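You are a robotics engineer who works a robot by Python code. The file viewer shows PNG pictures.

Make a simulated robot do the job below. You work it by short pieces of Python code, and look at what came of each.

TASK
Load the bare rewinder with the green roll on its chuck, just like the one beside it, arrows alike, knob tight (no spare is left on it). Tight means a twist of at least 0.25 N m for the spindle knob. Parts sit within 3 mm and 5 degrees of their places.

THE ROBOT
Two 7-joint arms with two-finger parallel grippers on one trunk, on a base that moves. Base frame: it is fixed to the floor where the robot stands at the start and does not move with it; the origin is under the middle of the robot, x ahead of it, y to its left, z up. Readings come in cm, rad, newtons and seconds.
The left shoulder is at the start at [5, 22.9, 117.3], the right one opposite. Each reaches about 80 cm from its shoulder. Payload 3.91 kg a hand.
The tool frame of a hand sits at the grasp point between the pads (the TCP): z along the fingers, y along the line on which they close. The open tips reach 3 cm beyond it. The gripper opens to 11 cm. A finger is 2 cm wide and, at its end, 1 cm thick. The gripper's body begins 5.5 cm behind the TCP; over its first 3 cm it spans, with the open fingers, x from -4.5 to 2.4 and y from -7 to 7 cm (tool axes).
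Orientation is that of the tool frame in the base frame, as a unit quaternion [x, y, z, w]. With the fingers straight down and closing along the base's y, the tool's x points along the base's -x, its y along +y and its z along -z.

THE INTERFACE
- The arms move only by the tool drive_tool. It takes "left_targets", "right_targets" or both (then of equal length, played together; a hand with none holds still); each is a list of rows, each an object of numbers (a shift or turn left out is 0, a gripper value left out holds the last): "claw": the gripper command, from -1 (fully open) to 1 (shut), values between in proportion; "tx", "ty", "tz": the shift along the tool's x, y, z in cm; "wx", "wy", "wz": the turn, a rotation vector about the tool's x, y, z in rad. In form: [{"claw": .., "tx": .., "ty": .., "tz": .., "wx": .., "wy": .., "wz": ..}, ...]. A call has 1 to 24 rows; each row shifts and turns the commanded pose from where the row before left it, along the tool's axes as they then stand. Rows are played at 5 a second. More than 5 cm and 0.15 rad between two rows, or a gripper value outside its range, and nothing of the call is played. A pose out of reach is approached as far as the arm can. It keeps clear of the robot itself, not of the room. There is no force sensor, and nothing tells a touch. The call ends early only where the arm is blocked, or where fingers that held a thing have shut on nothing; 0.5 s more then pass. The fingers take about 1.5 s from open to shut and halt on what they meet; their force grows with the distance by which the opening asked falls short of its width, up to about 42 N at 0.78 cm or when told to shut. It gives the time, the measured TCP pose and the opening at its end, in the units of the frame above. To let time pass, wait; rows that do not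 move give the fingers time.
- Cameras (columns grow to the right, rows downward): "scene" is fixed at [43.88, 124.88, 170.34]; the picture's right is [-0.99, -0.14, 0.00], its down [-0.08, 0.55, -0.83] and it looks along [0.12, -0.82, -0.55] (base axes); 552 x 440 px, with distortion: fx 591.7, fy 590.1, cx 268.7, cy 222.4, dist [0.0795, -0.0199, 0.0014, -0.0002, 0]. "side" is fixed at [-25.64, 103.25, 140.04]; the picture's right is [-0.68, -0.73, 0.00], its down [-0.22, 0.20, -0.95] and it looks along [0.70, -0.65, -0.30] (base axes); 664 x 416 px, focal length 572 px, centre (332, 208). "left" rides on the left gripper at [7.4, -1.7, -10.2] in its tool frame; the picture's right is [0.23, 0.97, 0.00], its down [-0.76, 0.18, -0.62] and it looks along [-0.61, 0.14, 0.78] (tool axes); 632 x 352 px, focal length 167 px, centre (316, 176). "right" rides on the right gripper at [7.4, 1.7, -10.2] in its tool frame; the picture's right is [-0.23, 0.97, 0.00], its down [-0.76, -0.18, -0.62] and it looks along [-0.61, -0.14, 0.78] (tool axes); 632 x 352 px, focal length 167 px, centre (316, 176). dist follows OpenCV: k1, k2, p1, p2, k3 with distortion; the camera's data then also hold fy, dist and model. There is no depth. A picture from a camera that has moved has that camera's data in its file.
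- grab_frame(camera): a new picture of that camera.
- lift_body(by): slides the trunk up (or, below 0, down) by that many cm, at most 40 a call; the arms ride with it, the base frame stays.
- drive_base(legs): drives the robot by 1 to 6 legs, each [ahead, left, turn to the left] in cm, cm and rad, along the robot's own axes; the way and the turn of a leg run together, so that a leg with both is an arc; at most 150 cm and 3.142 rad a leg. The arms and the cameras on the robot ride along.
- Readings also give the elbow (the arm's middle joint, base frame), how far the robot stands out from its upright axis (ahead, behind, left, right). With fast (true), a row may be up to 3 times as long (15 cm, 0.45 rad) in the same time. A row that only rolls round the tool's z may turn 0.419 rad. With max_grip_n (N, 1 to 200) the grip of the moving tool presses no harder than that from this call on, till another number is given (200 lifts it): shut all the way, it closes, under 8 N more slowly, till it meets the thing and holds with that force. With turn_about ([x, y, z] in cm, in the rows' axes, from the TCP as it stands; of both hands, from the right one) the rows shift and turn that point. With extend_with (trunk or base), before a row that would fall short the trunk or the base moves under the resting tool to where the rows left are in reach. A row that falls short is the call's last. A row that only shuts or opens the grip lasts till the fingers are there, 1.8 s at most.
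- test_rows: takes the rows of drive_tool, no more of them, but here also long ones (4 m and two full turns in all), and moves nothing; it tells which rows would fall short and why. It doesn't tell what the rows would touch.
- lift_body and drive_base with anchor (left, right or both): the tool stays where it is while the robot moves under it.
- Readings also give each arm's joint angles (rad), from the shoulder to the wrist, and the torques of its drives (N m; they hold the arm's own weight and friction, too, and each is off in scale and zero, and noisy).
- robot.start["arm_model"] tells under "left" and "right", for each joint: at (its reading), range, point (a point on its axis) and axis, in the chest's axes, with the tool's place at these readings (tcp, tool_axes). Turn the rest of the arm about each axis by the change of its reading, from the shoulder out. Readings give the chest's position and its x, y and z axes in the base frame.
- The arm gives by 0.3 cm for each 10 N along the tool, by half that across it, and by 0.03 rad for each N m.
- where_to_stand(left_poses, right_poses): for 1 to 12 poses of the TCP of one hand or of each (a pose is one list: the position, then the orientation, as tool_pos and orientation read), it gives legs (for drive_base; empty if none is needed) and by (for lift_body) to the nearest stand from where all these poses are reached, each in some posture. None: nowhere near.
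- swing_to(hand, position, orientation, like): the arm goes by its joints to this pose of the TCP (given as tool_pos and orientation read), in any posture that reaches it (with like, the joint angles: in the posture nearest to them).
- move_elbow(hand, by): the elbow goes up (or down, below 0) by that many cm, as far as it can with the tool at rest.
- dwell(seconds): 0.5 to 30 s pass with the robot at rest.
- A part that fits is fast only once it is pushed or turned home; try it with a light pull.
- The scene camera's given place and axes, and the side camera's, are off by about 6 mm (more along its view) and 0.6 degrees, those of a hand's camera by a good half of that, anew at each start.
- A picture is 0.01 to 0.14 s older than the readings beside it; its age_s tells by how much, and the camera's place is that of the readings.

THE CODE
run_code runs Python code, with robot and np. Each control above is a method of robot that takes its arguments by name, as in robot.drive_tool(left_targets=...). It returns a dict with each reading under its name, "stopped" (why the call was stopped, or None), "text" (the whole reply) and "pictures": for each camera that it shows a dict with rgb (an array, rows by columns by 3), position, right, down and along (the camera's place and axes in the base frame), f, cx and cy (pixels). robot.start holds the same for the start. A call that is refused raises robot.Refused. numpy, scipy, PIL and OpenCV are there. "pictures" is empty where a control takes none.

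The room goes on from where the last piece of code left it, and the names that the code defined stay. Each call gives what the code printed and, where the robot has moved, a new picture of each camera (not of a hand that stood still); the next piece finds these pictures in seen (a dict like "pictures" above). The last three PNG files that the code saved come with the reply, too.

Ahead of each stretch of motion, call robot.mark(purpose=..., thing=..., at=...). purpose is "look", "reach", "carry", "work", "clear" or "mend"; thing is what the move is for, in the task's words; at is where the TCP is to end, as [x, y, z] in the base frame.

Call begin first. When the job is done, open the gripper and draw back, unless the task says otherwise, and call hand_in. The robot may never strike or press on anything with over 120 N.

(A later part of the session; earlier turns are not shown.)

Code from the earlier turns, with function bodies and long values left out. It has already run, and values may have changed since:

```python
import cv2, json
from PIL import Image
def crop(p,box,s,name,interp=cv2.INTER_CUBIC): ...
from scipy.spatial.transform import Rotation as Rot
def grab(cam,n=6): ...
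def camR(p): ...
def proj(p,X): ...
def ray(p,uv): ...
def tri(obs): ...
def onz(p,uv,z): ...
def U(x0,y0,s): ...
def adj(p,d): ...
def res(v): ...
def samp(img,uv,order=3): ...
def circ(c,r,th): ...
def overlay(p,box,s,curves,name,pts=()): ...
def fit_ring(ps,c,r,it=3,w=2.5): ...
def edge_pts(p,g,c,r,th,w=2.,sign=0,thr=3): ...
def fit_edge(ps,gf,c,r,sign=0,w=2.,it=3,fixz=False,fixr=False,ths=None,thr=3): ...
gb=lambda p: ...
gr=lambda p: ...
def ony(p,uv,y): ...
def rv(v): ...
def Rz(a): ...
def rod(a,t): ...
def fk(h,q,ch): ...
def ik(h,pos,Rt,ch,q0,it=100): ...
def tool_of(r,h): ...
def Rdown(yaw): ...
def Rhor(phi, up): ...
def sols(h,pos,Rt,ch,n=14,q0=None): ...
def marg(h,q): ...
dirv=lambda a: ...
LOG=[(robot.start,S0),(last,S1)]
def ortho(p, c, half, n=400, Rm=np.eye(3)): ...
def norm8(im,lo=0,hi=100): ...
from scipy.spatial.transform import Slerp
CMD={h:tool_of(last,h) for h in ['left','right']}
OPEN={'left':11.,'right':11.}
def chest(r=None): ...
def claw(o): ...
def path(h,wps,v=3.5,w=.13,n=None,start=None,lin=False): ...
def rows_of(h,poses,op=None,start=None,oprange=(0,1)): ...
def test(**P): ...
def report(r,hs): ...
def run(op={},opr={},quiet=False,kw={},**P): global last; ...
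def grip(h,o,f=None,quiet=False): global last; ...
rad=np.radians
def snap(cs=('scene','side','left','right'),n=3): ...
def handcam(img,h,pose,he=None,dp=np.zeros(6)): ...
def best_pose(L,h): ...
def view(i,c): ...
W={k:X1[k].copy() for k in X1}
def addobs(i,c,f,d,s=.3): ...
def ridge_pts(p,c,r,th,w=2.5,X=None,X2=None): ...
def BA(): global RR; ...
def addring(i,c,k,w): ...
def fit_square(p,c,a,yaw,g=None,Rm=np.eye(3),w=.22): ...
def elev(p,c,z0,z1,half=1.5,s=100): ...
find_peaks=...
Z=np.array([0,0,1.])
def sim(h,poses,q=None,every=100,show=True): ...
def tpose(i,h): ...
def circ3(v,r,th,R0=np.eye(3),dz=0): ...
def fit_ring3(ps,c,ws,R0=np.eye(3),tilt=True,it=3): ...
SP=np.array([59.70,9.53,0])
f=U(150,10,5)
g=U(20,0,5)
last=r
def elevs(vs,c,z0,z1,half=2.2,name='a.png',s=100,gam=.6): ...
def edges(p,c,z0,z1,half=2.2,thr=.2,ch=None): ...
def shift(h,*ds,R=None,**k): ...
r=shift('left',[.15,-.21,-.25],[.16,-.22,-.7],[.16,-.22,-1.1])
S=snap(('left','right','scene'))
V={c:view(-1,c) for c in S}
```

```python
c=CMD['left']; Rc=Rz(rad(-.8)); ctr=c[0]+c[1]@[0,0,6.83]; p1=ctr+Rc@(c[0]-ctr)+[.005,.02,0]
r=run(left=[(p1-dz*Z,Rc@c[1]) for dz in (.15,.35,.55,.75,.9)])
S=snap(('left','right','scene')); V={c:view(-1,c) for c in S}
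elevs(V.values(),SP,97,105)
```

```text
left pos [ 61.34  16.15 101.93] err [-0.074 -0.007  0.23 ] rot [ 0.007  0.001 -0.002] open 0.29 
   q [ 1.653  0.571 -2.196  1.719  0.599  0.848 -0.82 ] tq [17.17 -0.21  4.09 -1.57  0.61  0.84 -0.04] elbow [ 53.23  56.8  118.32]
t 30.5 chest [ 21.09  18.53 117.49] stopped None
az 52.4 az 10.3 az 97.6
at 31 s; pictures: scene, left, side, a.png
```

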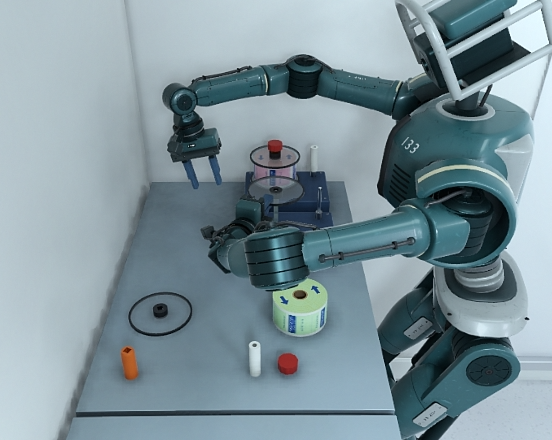

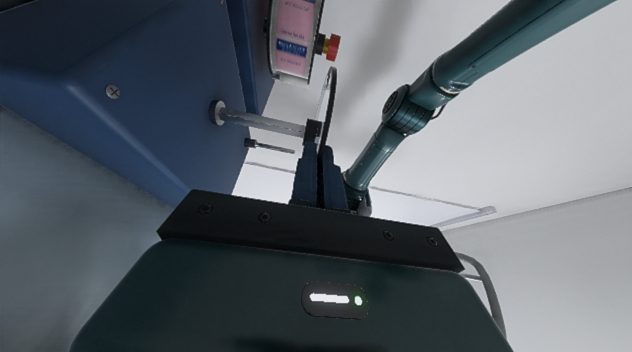

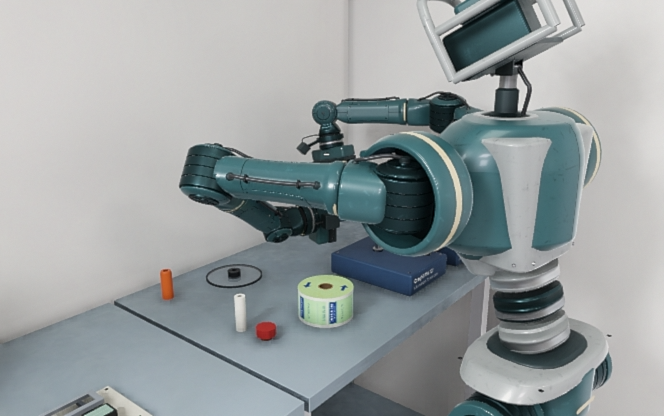

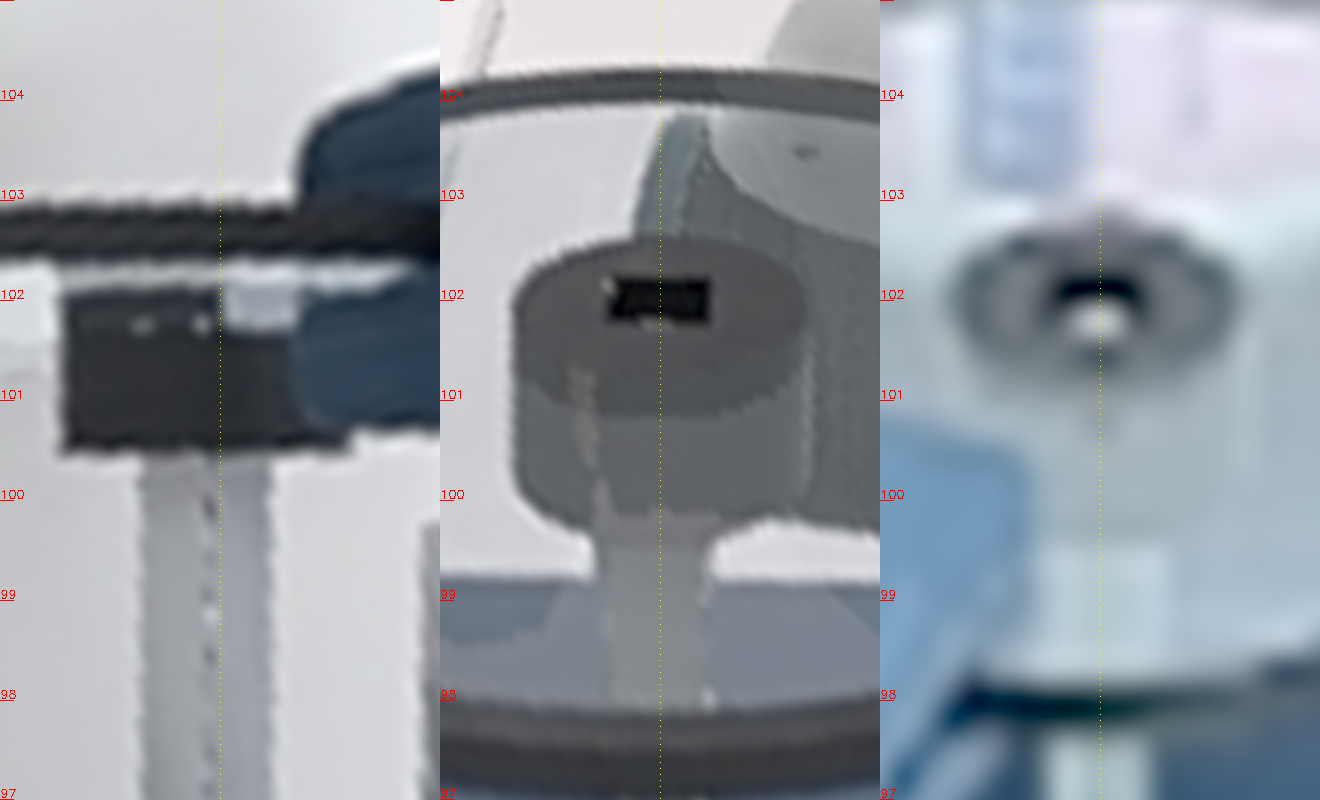

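```python
c=CMD['left']
r=run(left=path('left',[(c[0]-4*Z,c[1])],v=.6))
S=snap(('left','right','scene')); V={c:view(-1,c) for c in S}
elevs([V['left'],V['right']],SP,93,103,half=3.5)
```

```text
left pos [61.41 16.19 97.52] err [-0.004  0.033 -0.18 ] rot [ 0.007 -0.001 -0.001] open 0.29 
   q [ 1.546  0.543 -2.19   1.644  0.569  0.871 -0.871] tq [16.54 -0.35  4.35 -0.82  0.63  1.1  -0.07] elbow [ 53.55  55.8  115.82]
t 32.4 chest [ 21.09  18.53 117.48] stopped None
az 52.3 az 10.3
at 32 s; pictures: scene, left, side, a.png
```

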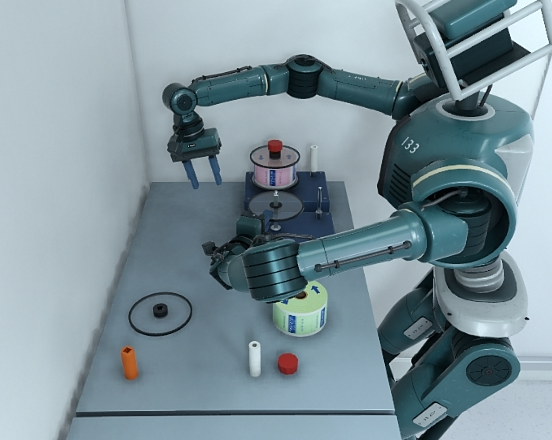

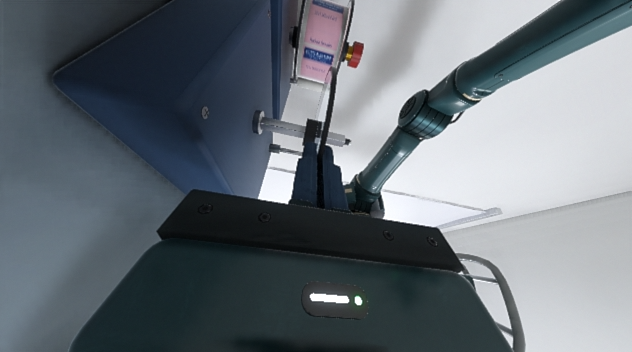

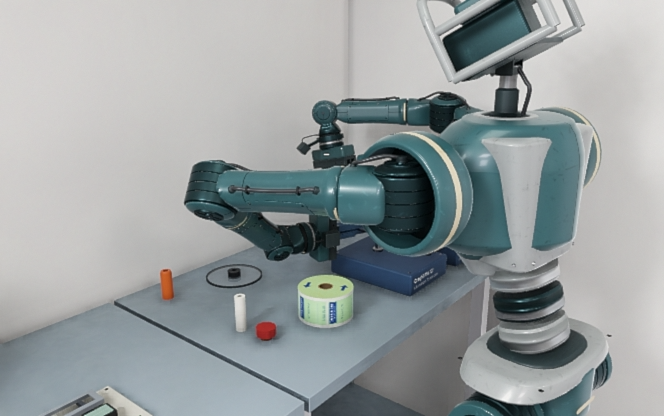

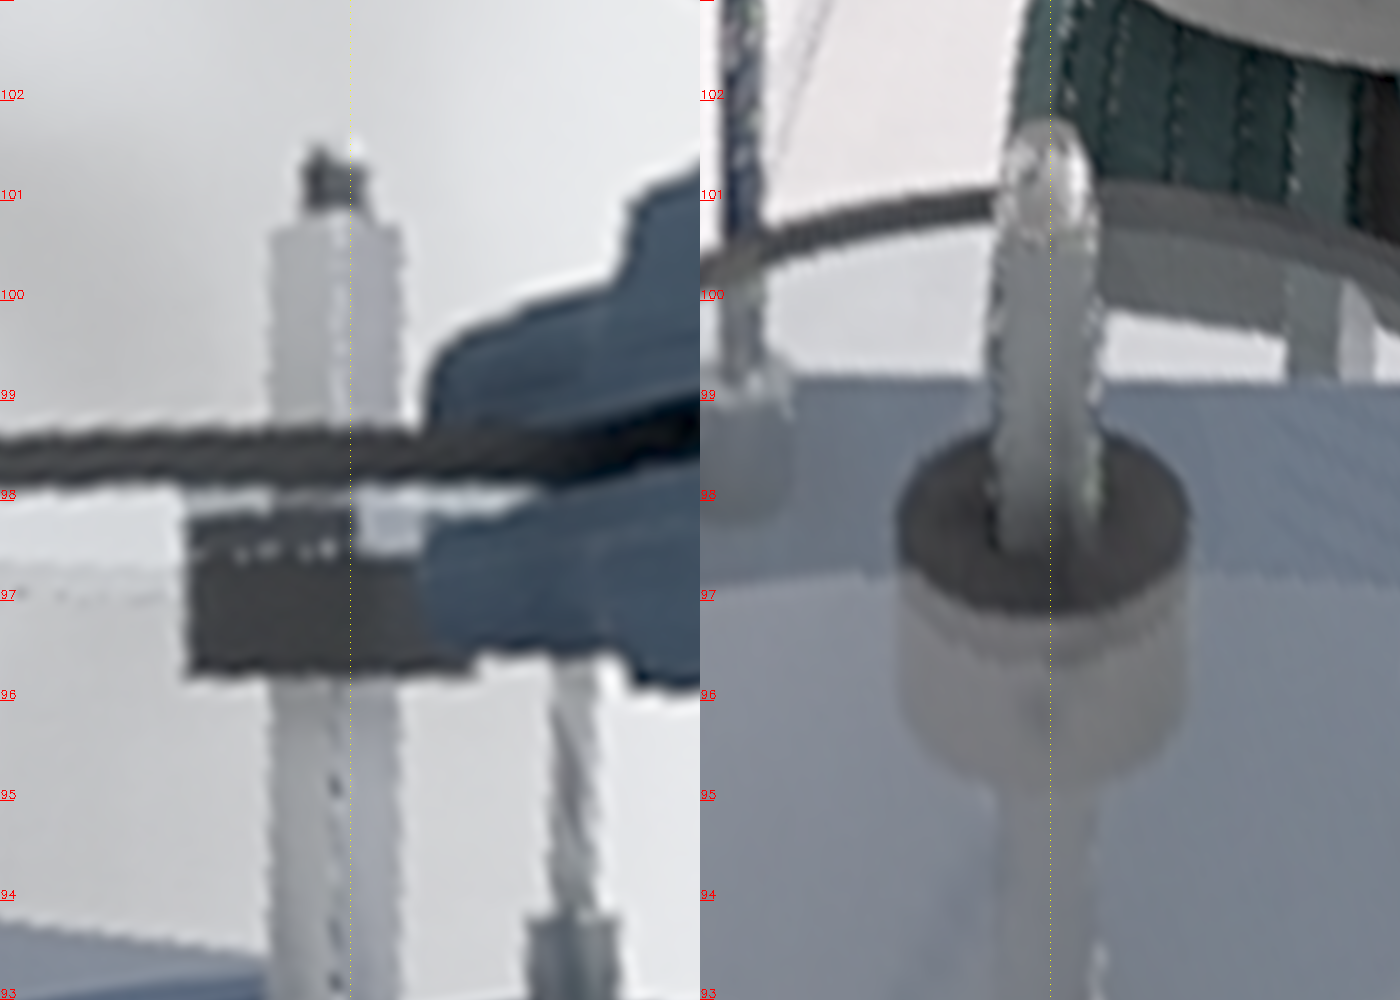

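```python
c=CMD['left']
r=run(left=path('left',[(c[0]+[-.03,0,-4.3],c[1])],v=.6))
S=snap(('left','right','side')); V={c:view(-1,c) for c in S}
elevs([V['left'],V['right']],SP,89.5,97,half=3.5)
crop(S['side'],(260,200,400,310),7,'b.png',cv2.INTER_LANCZOS4)
```

```text
left pos [61.37 16.2  93.36] err [-0.014  0.043 -0.04 ] rot [ 0.007  0.001 -0.005] open 0.29 
   q [ 1.449  0.497 -2.204  1.539  0.555  0.922 -0.922] tq [17.67  0.38  4.45 -1.83  0.99  1.   -0.07] elbow [ 54.07  54.72 112.83]
t 34.7 chest [ 21.08  18.54 117.51] stopped None
az 52.3 az 10.3
at 35 s; pictures: scene, left, side, a.png, b.png
```

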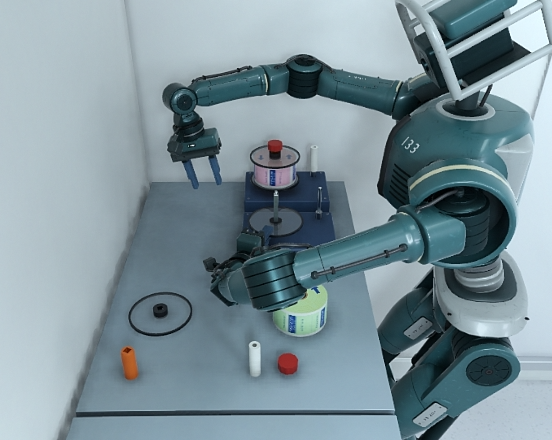

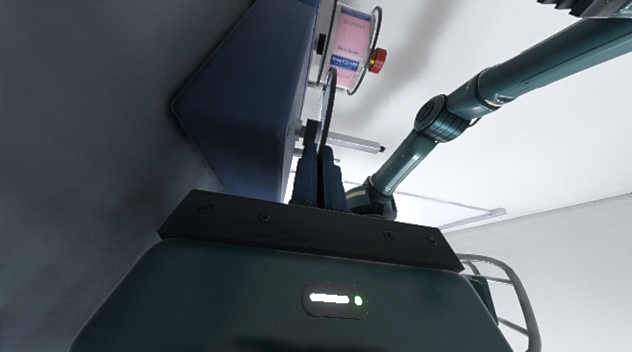

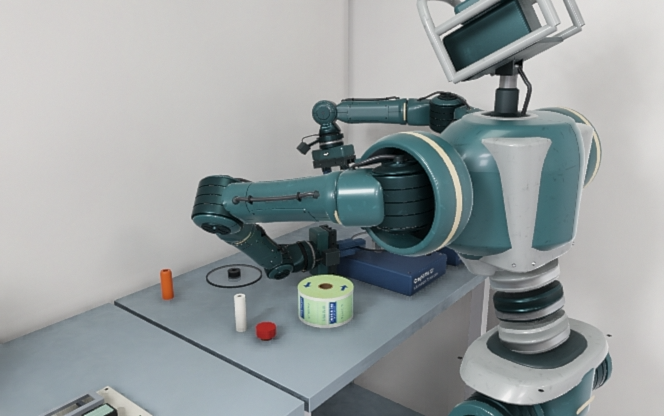

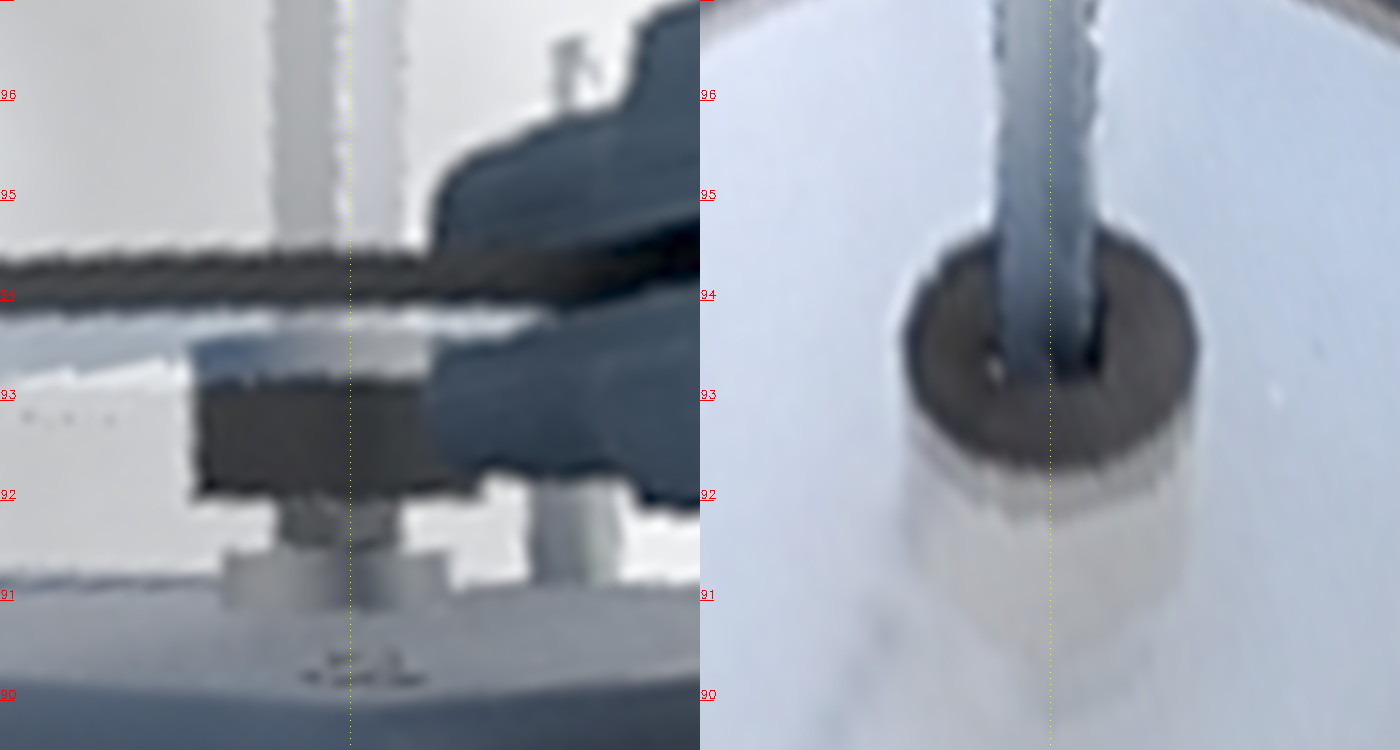

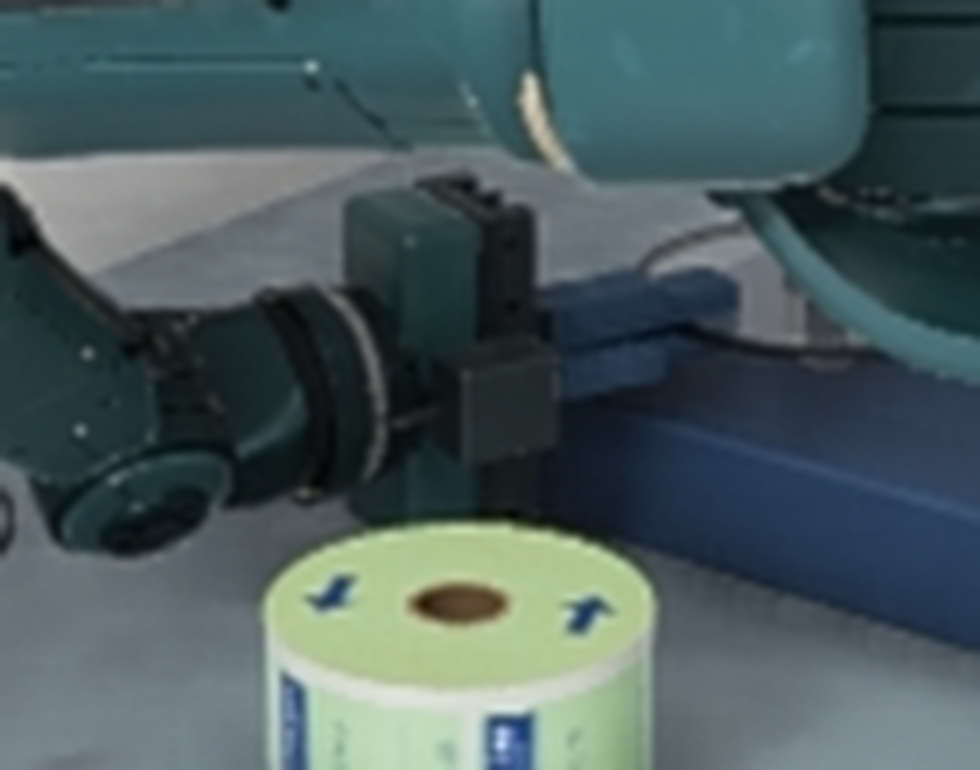

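```python
r=shift('left',[0,0,-.1],quiet=True)
r=grip('left',1.4)
S=snap(('left','right')); V={c:view(-1,c) for c in S}
elevs([V['left'],V['right']],SP,89.5,97,half=3.5)
def balls(h,q,o):
    p,R,P,A=fk(h,q,chest()); sy=1 if h=='right' else -1; B=[]
    for s in(-1,1):
        B+=[([0,s*(o/2+.6),z],1.2) for z in(2,0,-2,-4)]
    B+=[([x,y,z],1.6) for x in(-1,1) for y in(-4.3,-2,0,2,4.3) for z in(-7,-9.3)]+[([-3.2,0,-8.5],2.2),([8,1.8*sy,-11],2.8),([5.5,1*sy,-13],2),([0,0,-13],4.2),([0,0,-19],4.8)]
    B=[(p+R@np.array(x,float),r) for x,r in B]
    B+=[(P[3]+(P[5]-P[3])*t,4.6) for t in np.linspace(.15,.85,6)]+[(P[3],6.3)]+[(P[1]+(P[3]-P[1])*t,5.2) for t in(.4,.6,.8)]
    return np.array([b[0] for b in B]),np.array([b[1] for b in B])
UU=dirv(rad(8.3)); VV=dirv(rad(98.3))
CYL={'roll':(W['roll'],5.5),'roller':(W['roller'],1),'knob':(W['knob'],2),'chuck':(W['chuck'],1.25),'flB':(W['hubB'],1.5),'spindle':(SP+101.6*Z,.7),'stack':(SP+93.1*Z,6.5),'pin':(W['pin_top'],1),'model':(W['ringM']+.2*Z,6.5),'mknob':(W['mknob'],2),'mroller':(W['mroller'],1)}
def clearance(h,poses,o,q=None,extra=()):
    q=np.array(last[h+'_joint angles']) if q is None else q; oh='right' if h=='left' else 'left'; OB,OR=balls(oh,np.array(last[oh+'_joint angles']),OPEN[oh]); m={}
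    for i,(p,R) in enumerate(poses):
        q,e=ik(h,p,R,chest(),q); B,r=balls(h,q,o)
        if len(extra): B=np.r_[B,[p+R@np.array(x,float) for x,_ in extra]]; r=np.r_[r,[x for _,x in extra]]
        d={'back':95.6-B@UU-r,'wallR':B@VV+33-r,'table':B[:,2]-86-r,'other':(np.linalg.norm(B[:,None]-OB,axis=2)-OR).min(1)-r}
        u=(B-SP)@UU+3; v=(B-SP)@VV; d['base']=np.linalg.norm(np.clip(np.c_[abs(u)-11,abs(v)-8,B[:,2]-90.95],0,None),axis=1)-r
        for k,(c,rr) in CYL.items(): d[k]=np.linalg.norm(np.clip(np.c_[np.linalg.norm((B-c)[:,:2],axis=1)-rr,B[:,2]-c[2]],0,None),axis=1)-r
        for k in d:
            if k not in m or d[k].min()<m[k][0]: m[k]=(round(float(d[k].min()),1),i,int(d[k].argmin()))
    print({k:v for k,v in m.items() if v[0]<5}); return q
c=CMD['left']; p1=c[0]-c[1][:,2]*4; CY=rad(105); PC=np.r_[W['chuck'][:2],96.5]
sl=Slerp([0,1],Rot.from_matrix([c[1],Rdown(CY)]))
pl=path('left',[(p1,c[1])],v=1.8)+path('left',[(p1+[1,4,6],sl(.15).as_matrix()),([75,44,100],sl(.75).as_matrix()),(PC,Rdown(CY))],start=(p1,c[1]),v=4,w=.14)
print(len(pl)); sim('left',pl,every=4); clearance('left',pl,4.5); test(left=pl)
```

```text
left pos [61.57 16.18 93.27] err [ 0.186  0.023 -0.03 ] rot [-0.002 -0.004 -0.002] open 1.37 
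   q [ 1.438  0.496 -2.199  1.529  0.557  0.929 -0.929] tq [15.76  0.39  3.93  0.09  0.53  0.98 -0.09] elbow [ 54.06  54.61 112.32]
t 35.8 chest [ 21.1   18.53 117.51] stopped None
az 51.9 az 10.3 
19
3 [62.3 20.1 93.3] [ 1.46  0.57 -2.24  1.52  0.52  1.01 -0.91] elb [ 53.1  56.5 113.4] wr [66.5 38.6 93.3]
7 [64.4 26.8 99.5] [ 1.87  0.61 -2.42  1.55  0.22  1.11 -0.74] elb [ 51.8  57.9 123.8] wr [ 71.3  43.2 106.2]
11 [70.2 36.6 99.9] [ 2.    0.54 -2.53  1.28 -0.16  1.31 -0.82] elb [ 51.7  56.2 127.5] wr [ 77.1  47.6 113.8]
15 [76.7 46.8 99.5] [ 2.    0.51 -2.54  1.06 -0.58  1.33 -1.03] elb [ 52.   55.5 127.6] wr [ 80.1  50.8 117.7]
18 [80.6 53.  96.5] [ 1.94  0.53 -2.54  0.99 -0.83  1.18 -1.16] elb [ 52.5  55.8 125.8] wr [ 80.6  53.  115.5]
  margins [0.95 0.91 0.03 0.91 2.03 0.65 1.85] bad 0
{'back': (2.2, 18, 19), 'table': (1.4, 0, 19), 'base': (-1.2, 0, 0), 'roll': (2.9, 3, 28), 'roller': (4.1, 3, 37), 'chuck': (1.6, 18, 0), 'spindle': (3.6, 0, 0), 'stack': (-1.2, 0, 0)}
every row is in reach
at 36 s; pictures: scene, left, side, a.png
```

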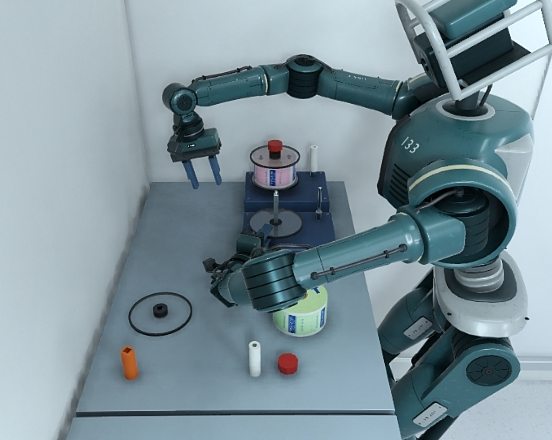

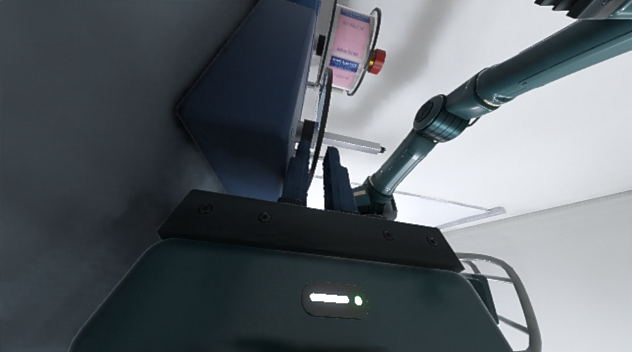

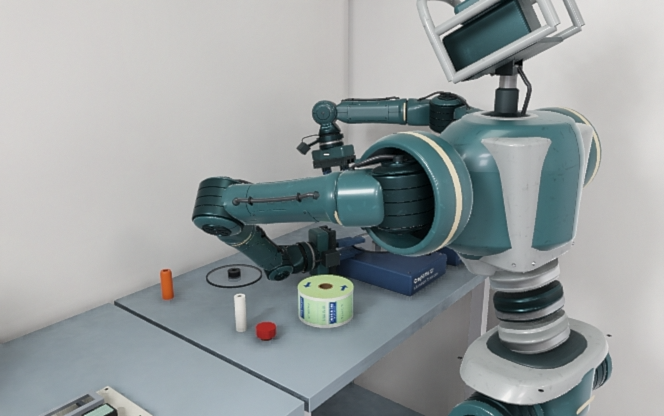

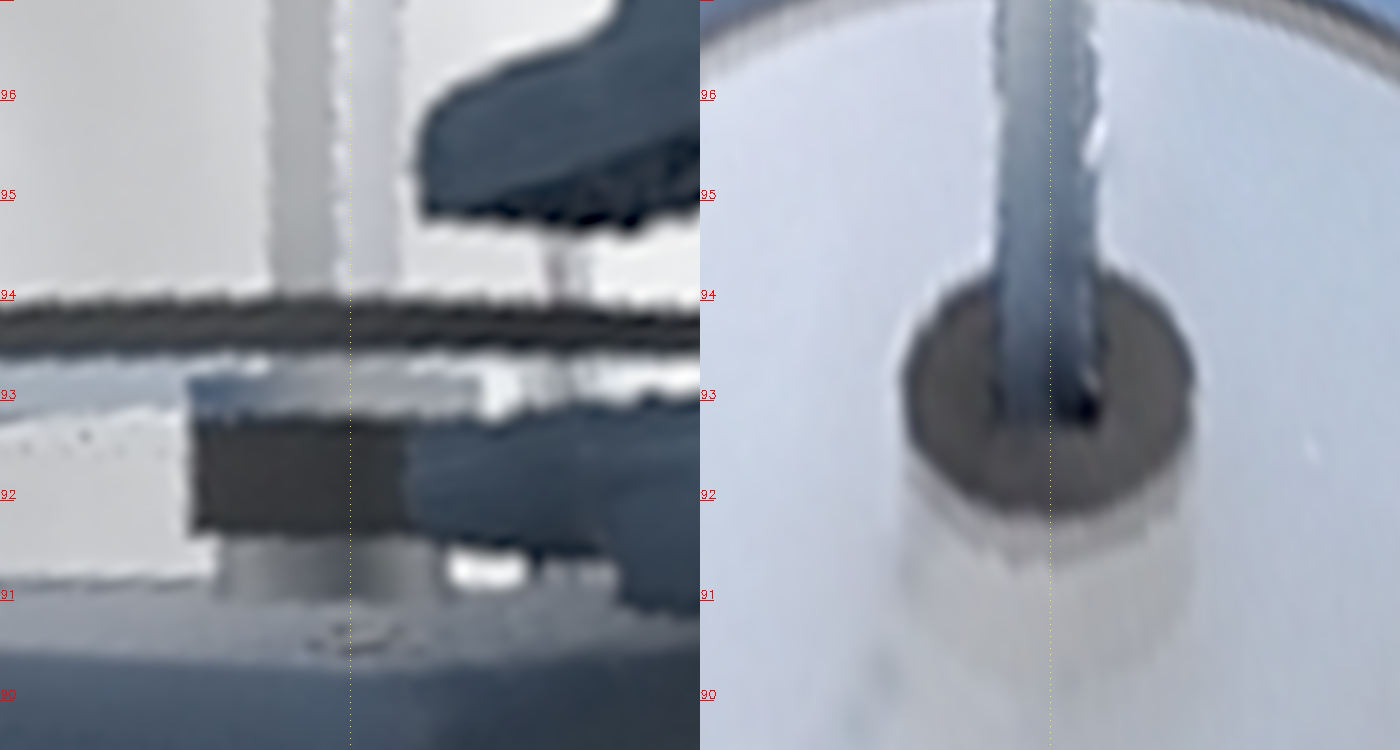

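```python
robot.mark(purpose="clear",thing="lower flange",at=p1.tolist())
r=run(left=pl[:4],quiet=True)
robot.mark(purpose="reach",thing="orange chuck",at=[80.65,52.9,91.7])
r=run(left=pl[4:],op={'left':4.8},opr={'left':(.25,.8)})
S=snap(); V={c:view(-1,c) for c in S}; iC=len(LOG)-1
crop(S['left'],(230,60,400,200),8,'a.png',cv2.INTER_LANCZOS4)
print(fit_square(V['left'],W['chuck'],1.04,rad(-19)),W['chuck'])
print(fit_ring3([V['right'],V['scene']],SP+92.95*Z,[6,2.5]))
```

```text
left pos [80.61 53.06 96.66] err [0.022 0.087 0.16 ] rot [ 0.004  0.005 -0.001] open 4.75 
   q [ 1.813  0.635 -2.171  0.986 -1.147  1.319 -1.068] tq [19.87 -1.43  2.87 -3.66  0.1  -0.05 -0.01] elbow [ 52.02  58.35 122.72]
t 40.7 chest [ 21.15  18.54 117.45] stopped None
(array([80.587, 52.953, 92.249]), np.float64(1.025), np.float64(-19.7), np.float64(0.005)) [80.588 52.973 92.249]
(array([60.067,  9.471, 93.309,  0.015, -0.005]), 0.641, [57, 38])
at 41 s; pictures: scene, left, side, a.png
```

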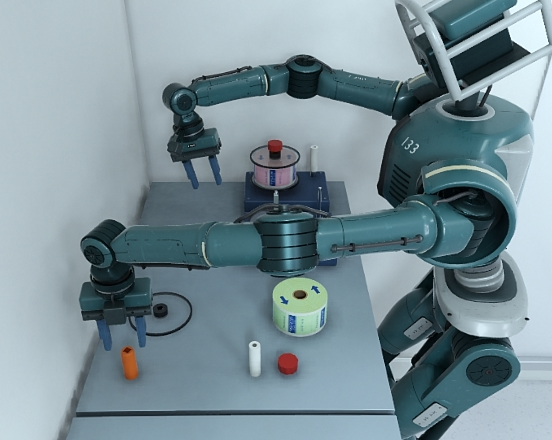

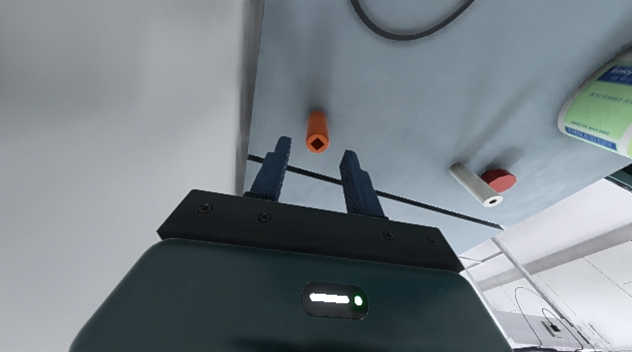

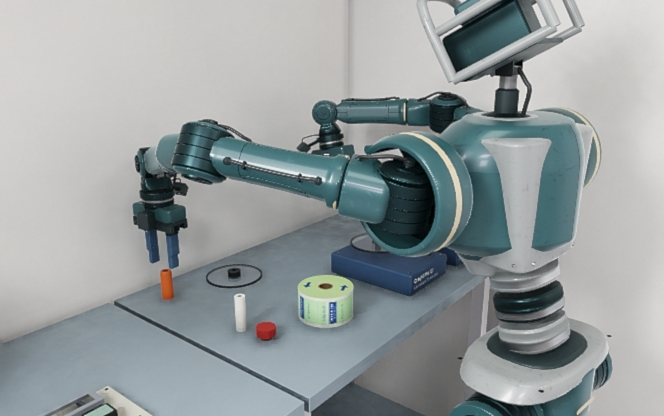

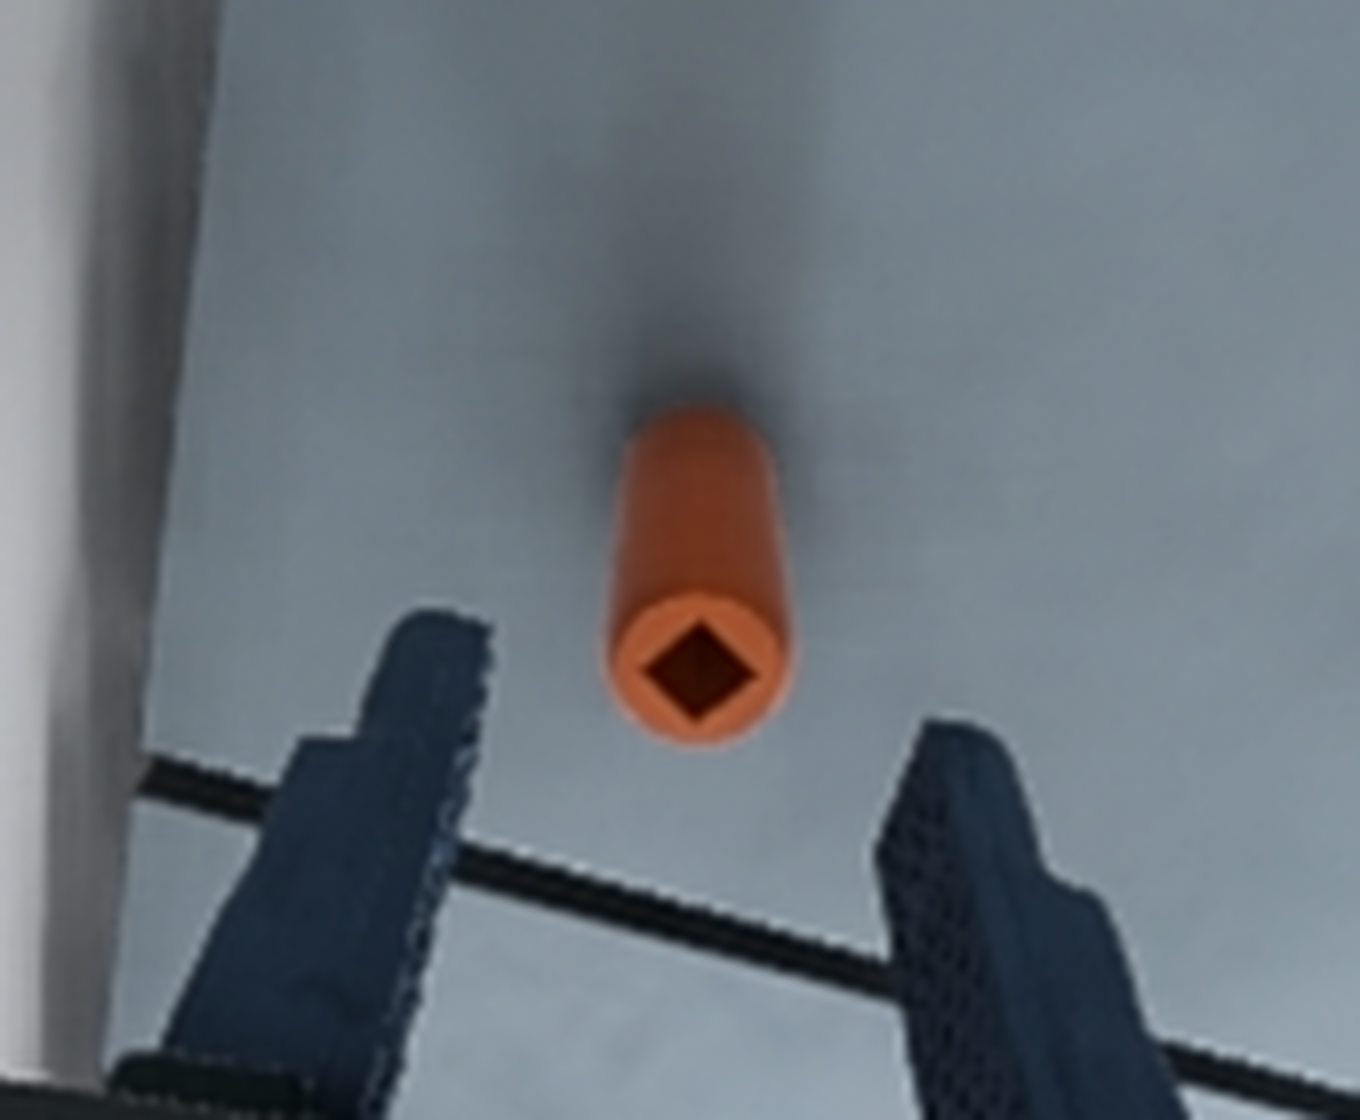

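```python
c=CMD['left']
r=run(left=path('left',[([80.57,52.91,91.9],c[1])],v=1.6),op={'left':3.3},opr={'left':(.3,1)},quiet=True)
r=grip('left',0,18)
S=snap(('left','scene','side')); V={c:view(-1,c) for c in S}; iC2=len(LOG)-1
crop(S['left'],(230,80,400,220),8,'a.png',cv2.INTER_LANCZOS4)
sq=fit_square(V['left'],W['chuck'],1.04,rad(-19)); print(sq)
p,R=tpose(-1,'left'); inh=R.T@(sq[0]-p); print('in hand',inh, np.degrees(np.arctan2(-R[1,0],-R[0,0])))
dy=rad(8.3-90-sq[2]); c=CMD['left']; RC=Rz(dy)@c[1]
PS=SP+(102.2+c[0][2]-86)*Z-RC@(inh*[1,1,0])
pl=path('left',[(c[0]+[-.6,-.3,6],Rz(dy*.05)@c[1]),([68,34,108],Rz(dy*.55)@c[1]),(PS+[.7,3,2],Rz(dy*.95)@c[1]),(PS,RC)],v=3.8)
print(len(pl),np.round([p for p,R in pl[-5:]],1)); sim('left',pl); clearance('left',pl+[(PS-9.1*Z,RC)],2.5,extra=[([0,0,4.8],1.25)]); test(left=pl+[(PS-9.1*Z,RC)])
```

```text
left pos [80.59 53.01 92.09] err [0.02 0.1  0.19] rot [ 0.003 -0.002 -0.002] open 2.39 
   q [ 1.724  0.627 -2.169  0.972 -1.168  1.234 -1.065] tq [19.67 -0.62  2.94 -3.61  0.12 -0.08 -0.05] elbow [ 52.35  58.07 120.3 ]
t 42.8 chest [ 21.15  18.55 117.45] stopped None
(array([80.638, 52.956, 92.249]), np.float64(1.028), np.float64(-19.78), np.float64(0.004))
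in hand [ 0.065 -0.028 -0.176] 104.88276381823154
16 [[ 63.   21.2 109.7]
 [ 61.8  17.4 110. ]
 [ 60.8  13.8 110.1]
 [ 60.   11.  109.3]
 [ 59.7   9.6 108.1]]
15 [ 59.7   9.6 108.1] [ 2.08 -0.02 -1.82  1.51 -1.04  1.37 -0.97] elb [ 53.6  38.6 132. ] wr [ 59.7   9.6 127.1]
  margins [0.83 0.38 0.4  0.79 1.68 0.59 1.89] bad 0
{'back': (2.3, 0, 18), 'table': (1.8, 0, 43), 'other': (4.2, 15, 29), 'base': (2.0, 16, 43), 'chuck': (-1.2, 0, 43), 'spindle': (-1.2, 16, 43), 'stack': (-0.1, 16, 43)}
every row is in reach
at 43 s; pictures: scene, left, side, a.png
```

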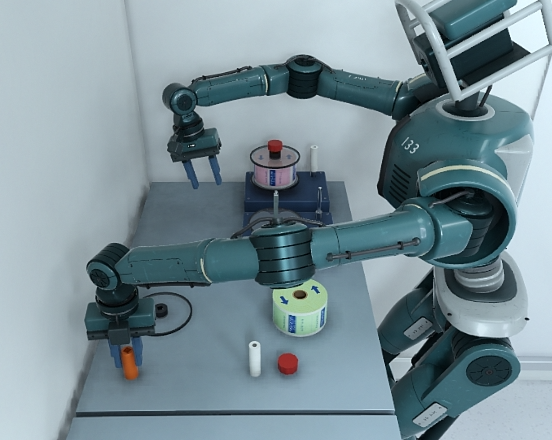

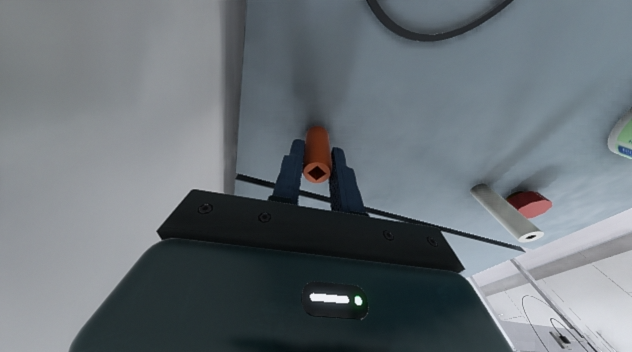

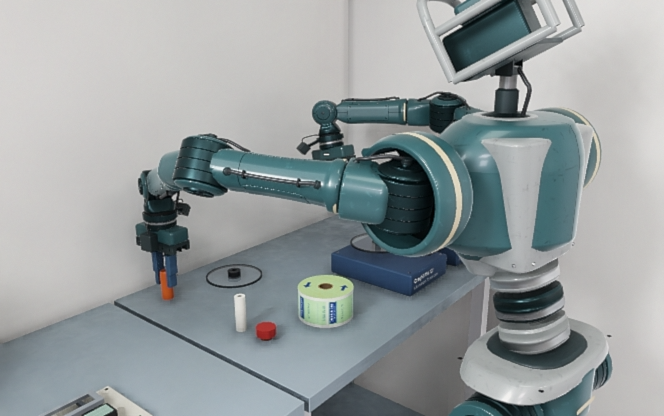

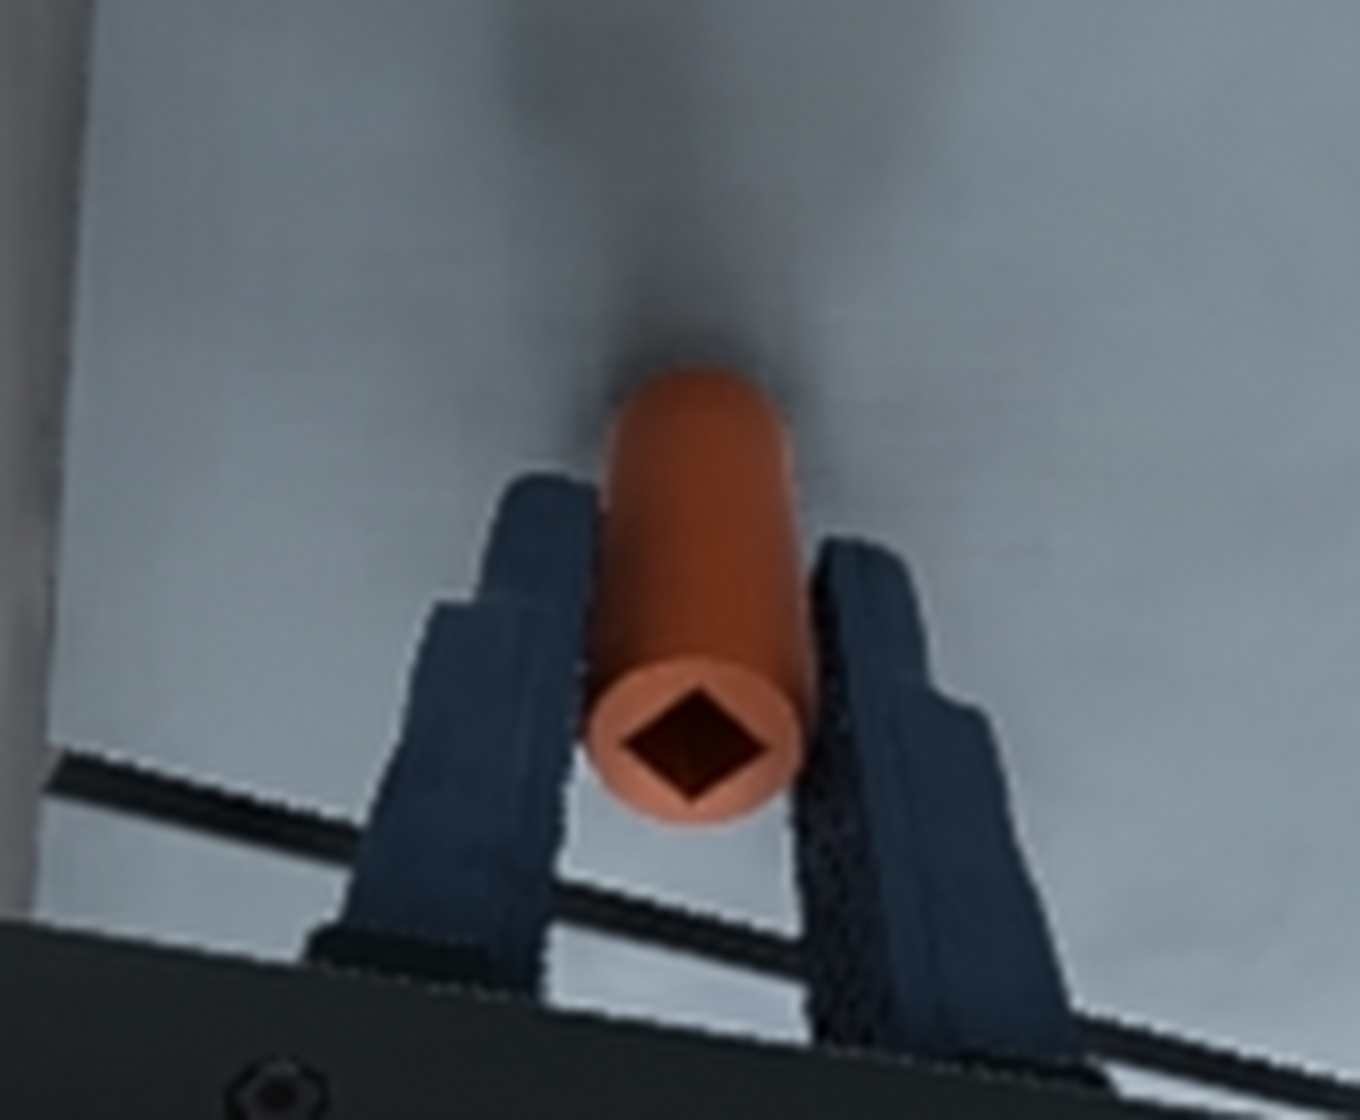

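```python
robot.mark(purpose="carry",thing="orange chuck, onto the spindle",at=(PS-9.1*Z).tolist())
CYL.pop('chuck')
pl=path('left',[(c[0]+[-.6,-.3,6],Rz(dy*.05)@c[1]),([68,34,108],Rz(dy*.55)@c[1]),(PS+[.7,3,1.6],Rz(dy*.95)@c[1]),(PS+.1*Z,RC)],v=3.8)
r=run(left=pl)
S=snap(('left','right','scene')); V={c:view(-1,c) for c in S}
elevs(V.values(),SP,97,109)
print(fit_square(V['left'],CMD['left'][0]+.25*Z,1.04,rad(8)))
```

```text
left pos [ 59.73   9.58 107.97] err [ 0.002 -0.015 -0.23 ] rot [-0.003 -0.003  0.002] open 2.37 
   q [ 2.077 -0.017 -1.817  1.513 -1.042  1.374 -0.969] tq [14.64  2.61  3.88 -4.39  0.07 -0.19 -0.06] elbow [ 53.46  38.83 131.66]
t 46.6 chest [ 21.15  18.56 117.41] stopped None
az -123.6 az 10.3 az 97.6 
(array([ 59.652,   9.419, 108.45 ]), np.float64(1.023), np.float64(8.38), np.float64(0.006))
at 47 s; pictures: scene, left, side, a.png
```

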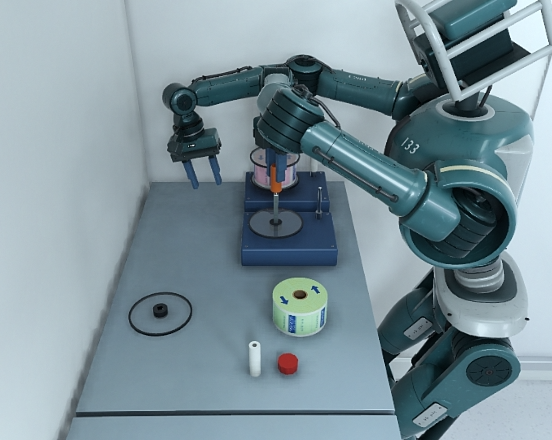

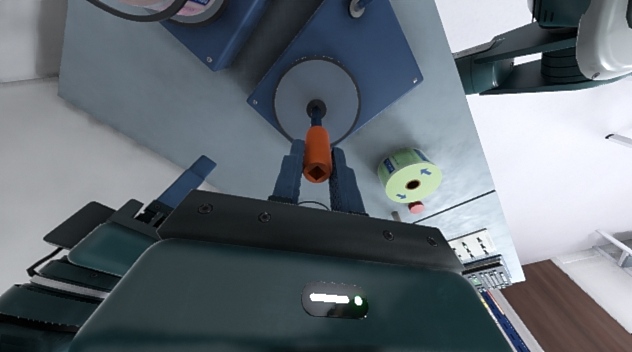

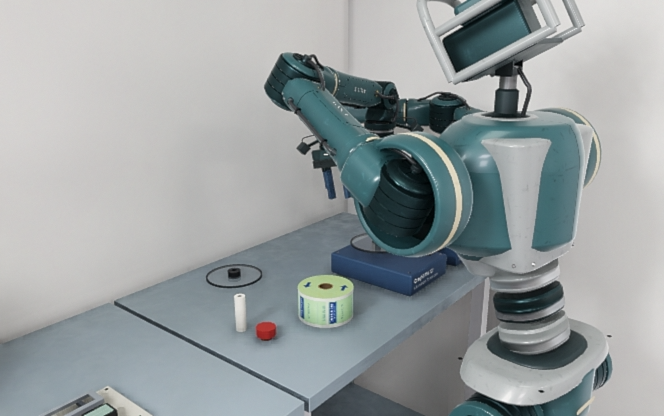

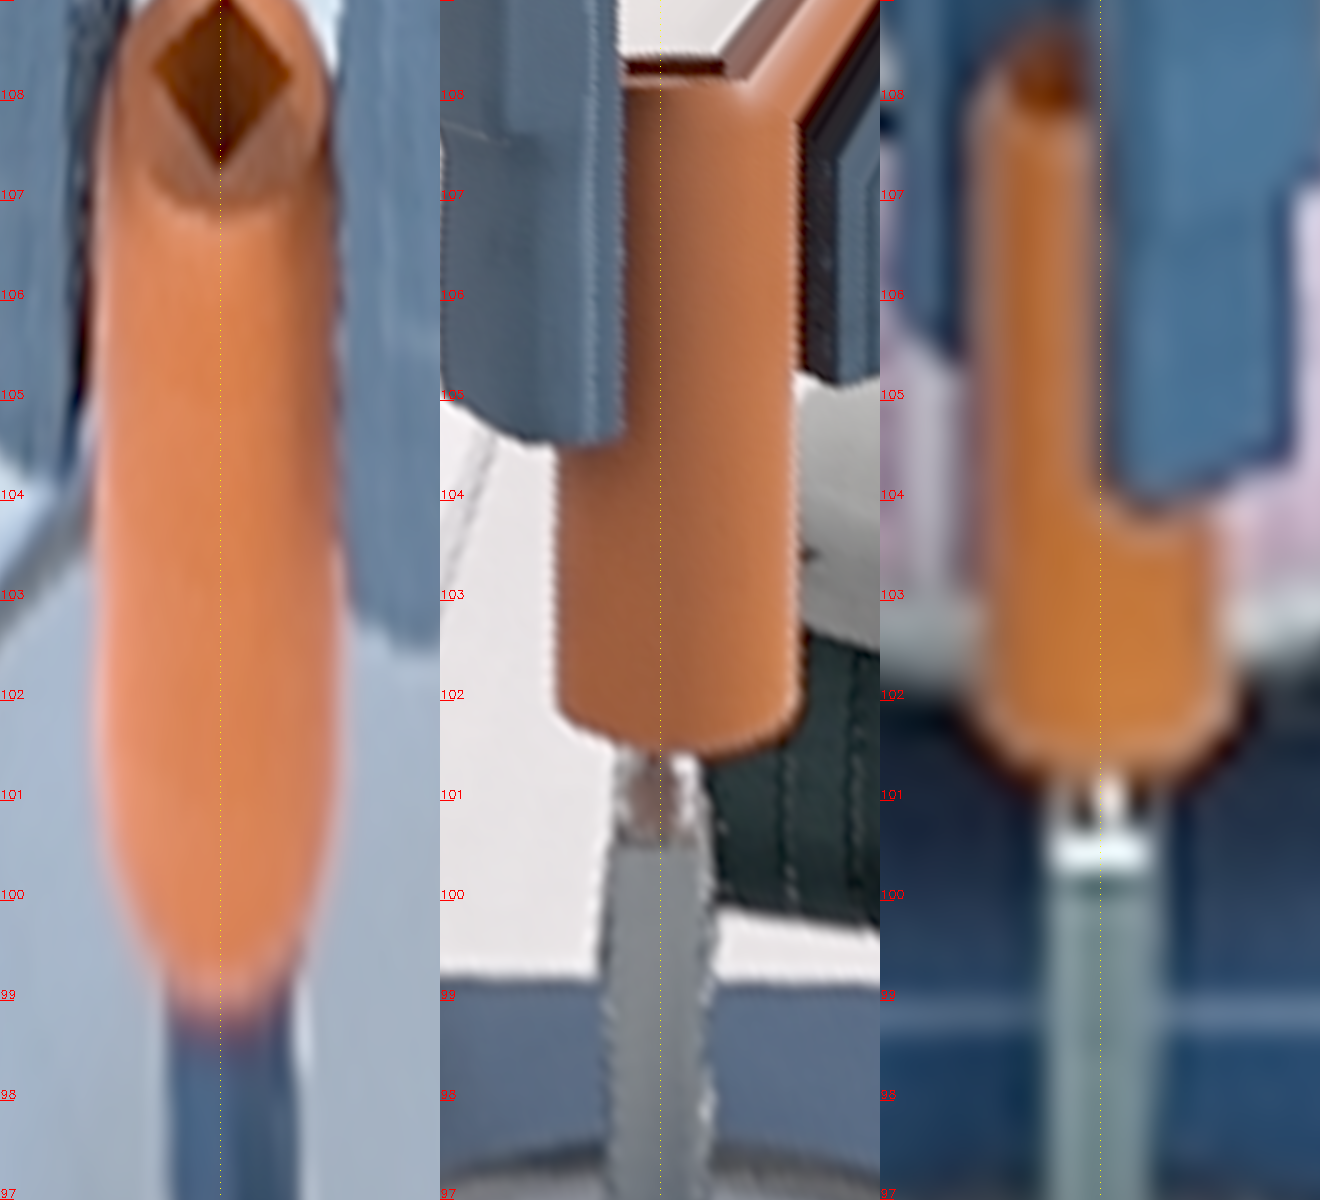

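```python
r=shift('left',[.025,-.19,-.15],[.025,-.195,-.55],[.025,-.195,-.95])
S=snap(('left','right','scene')); V={c:view(-1,c) for c in S}
elevs(V.values(),SP,94,106)
print(edges(V['left'],SP,95.5,97),edges(V['left'],SP,101,101.5))
print(edges(V['right'],SP,99.4,99.7),edges(V['right'],SP,102.9,103.4))
print(edges(V['scene'],SP,97.8,99.5),edges(V['scene'],SP,101.1,101.8))
```

```text
left pos [ 59.78   9.34 107.12] err [ 0.027 -0.06  -0.13 ] rot [-0.003 -0.003  0.002] open 2.37 
   q [ 2.061 -0.028 -1.827  1.511 -1.054  1.36  -0.963] tq [15.46  2.19  3.62 -4.28  0.08 -0.15 -0.01] elbow [ 53.89  38.56 131.24]
t 47.5 chest [ 21.16  18.55 117.41] stopped None
az -122.4 az 10.2 az 97.6 
[(-0.778, -7), (-0.563, -24), (0.087, -8), (0.807, 23)] [(-1.143, 4), (-0.963, -13), (1.372, 17), (1.587, -9), (1.912, -9), (2.132, -5)]
[(-0.668, -143), (-0.553, 35), (0.417, 40), (0.572, 106), (2.122, -46)] [(-1.358, -153), (1.077, -52)]
[(-0.493, 23), (-0.183, -8), (0.587, -12)] [(-1.293, 18), (1.342, -37), (1.637, 11)]
at 48 s; pictures: scene, left, side, a.png
```

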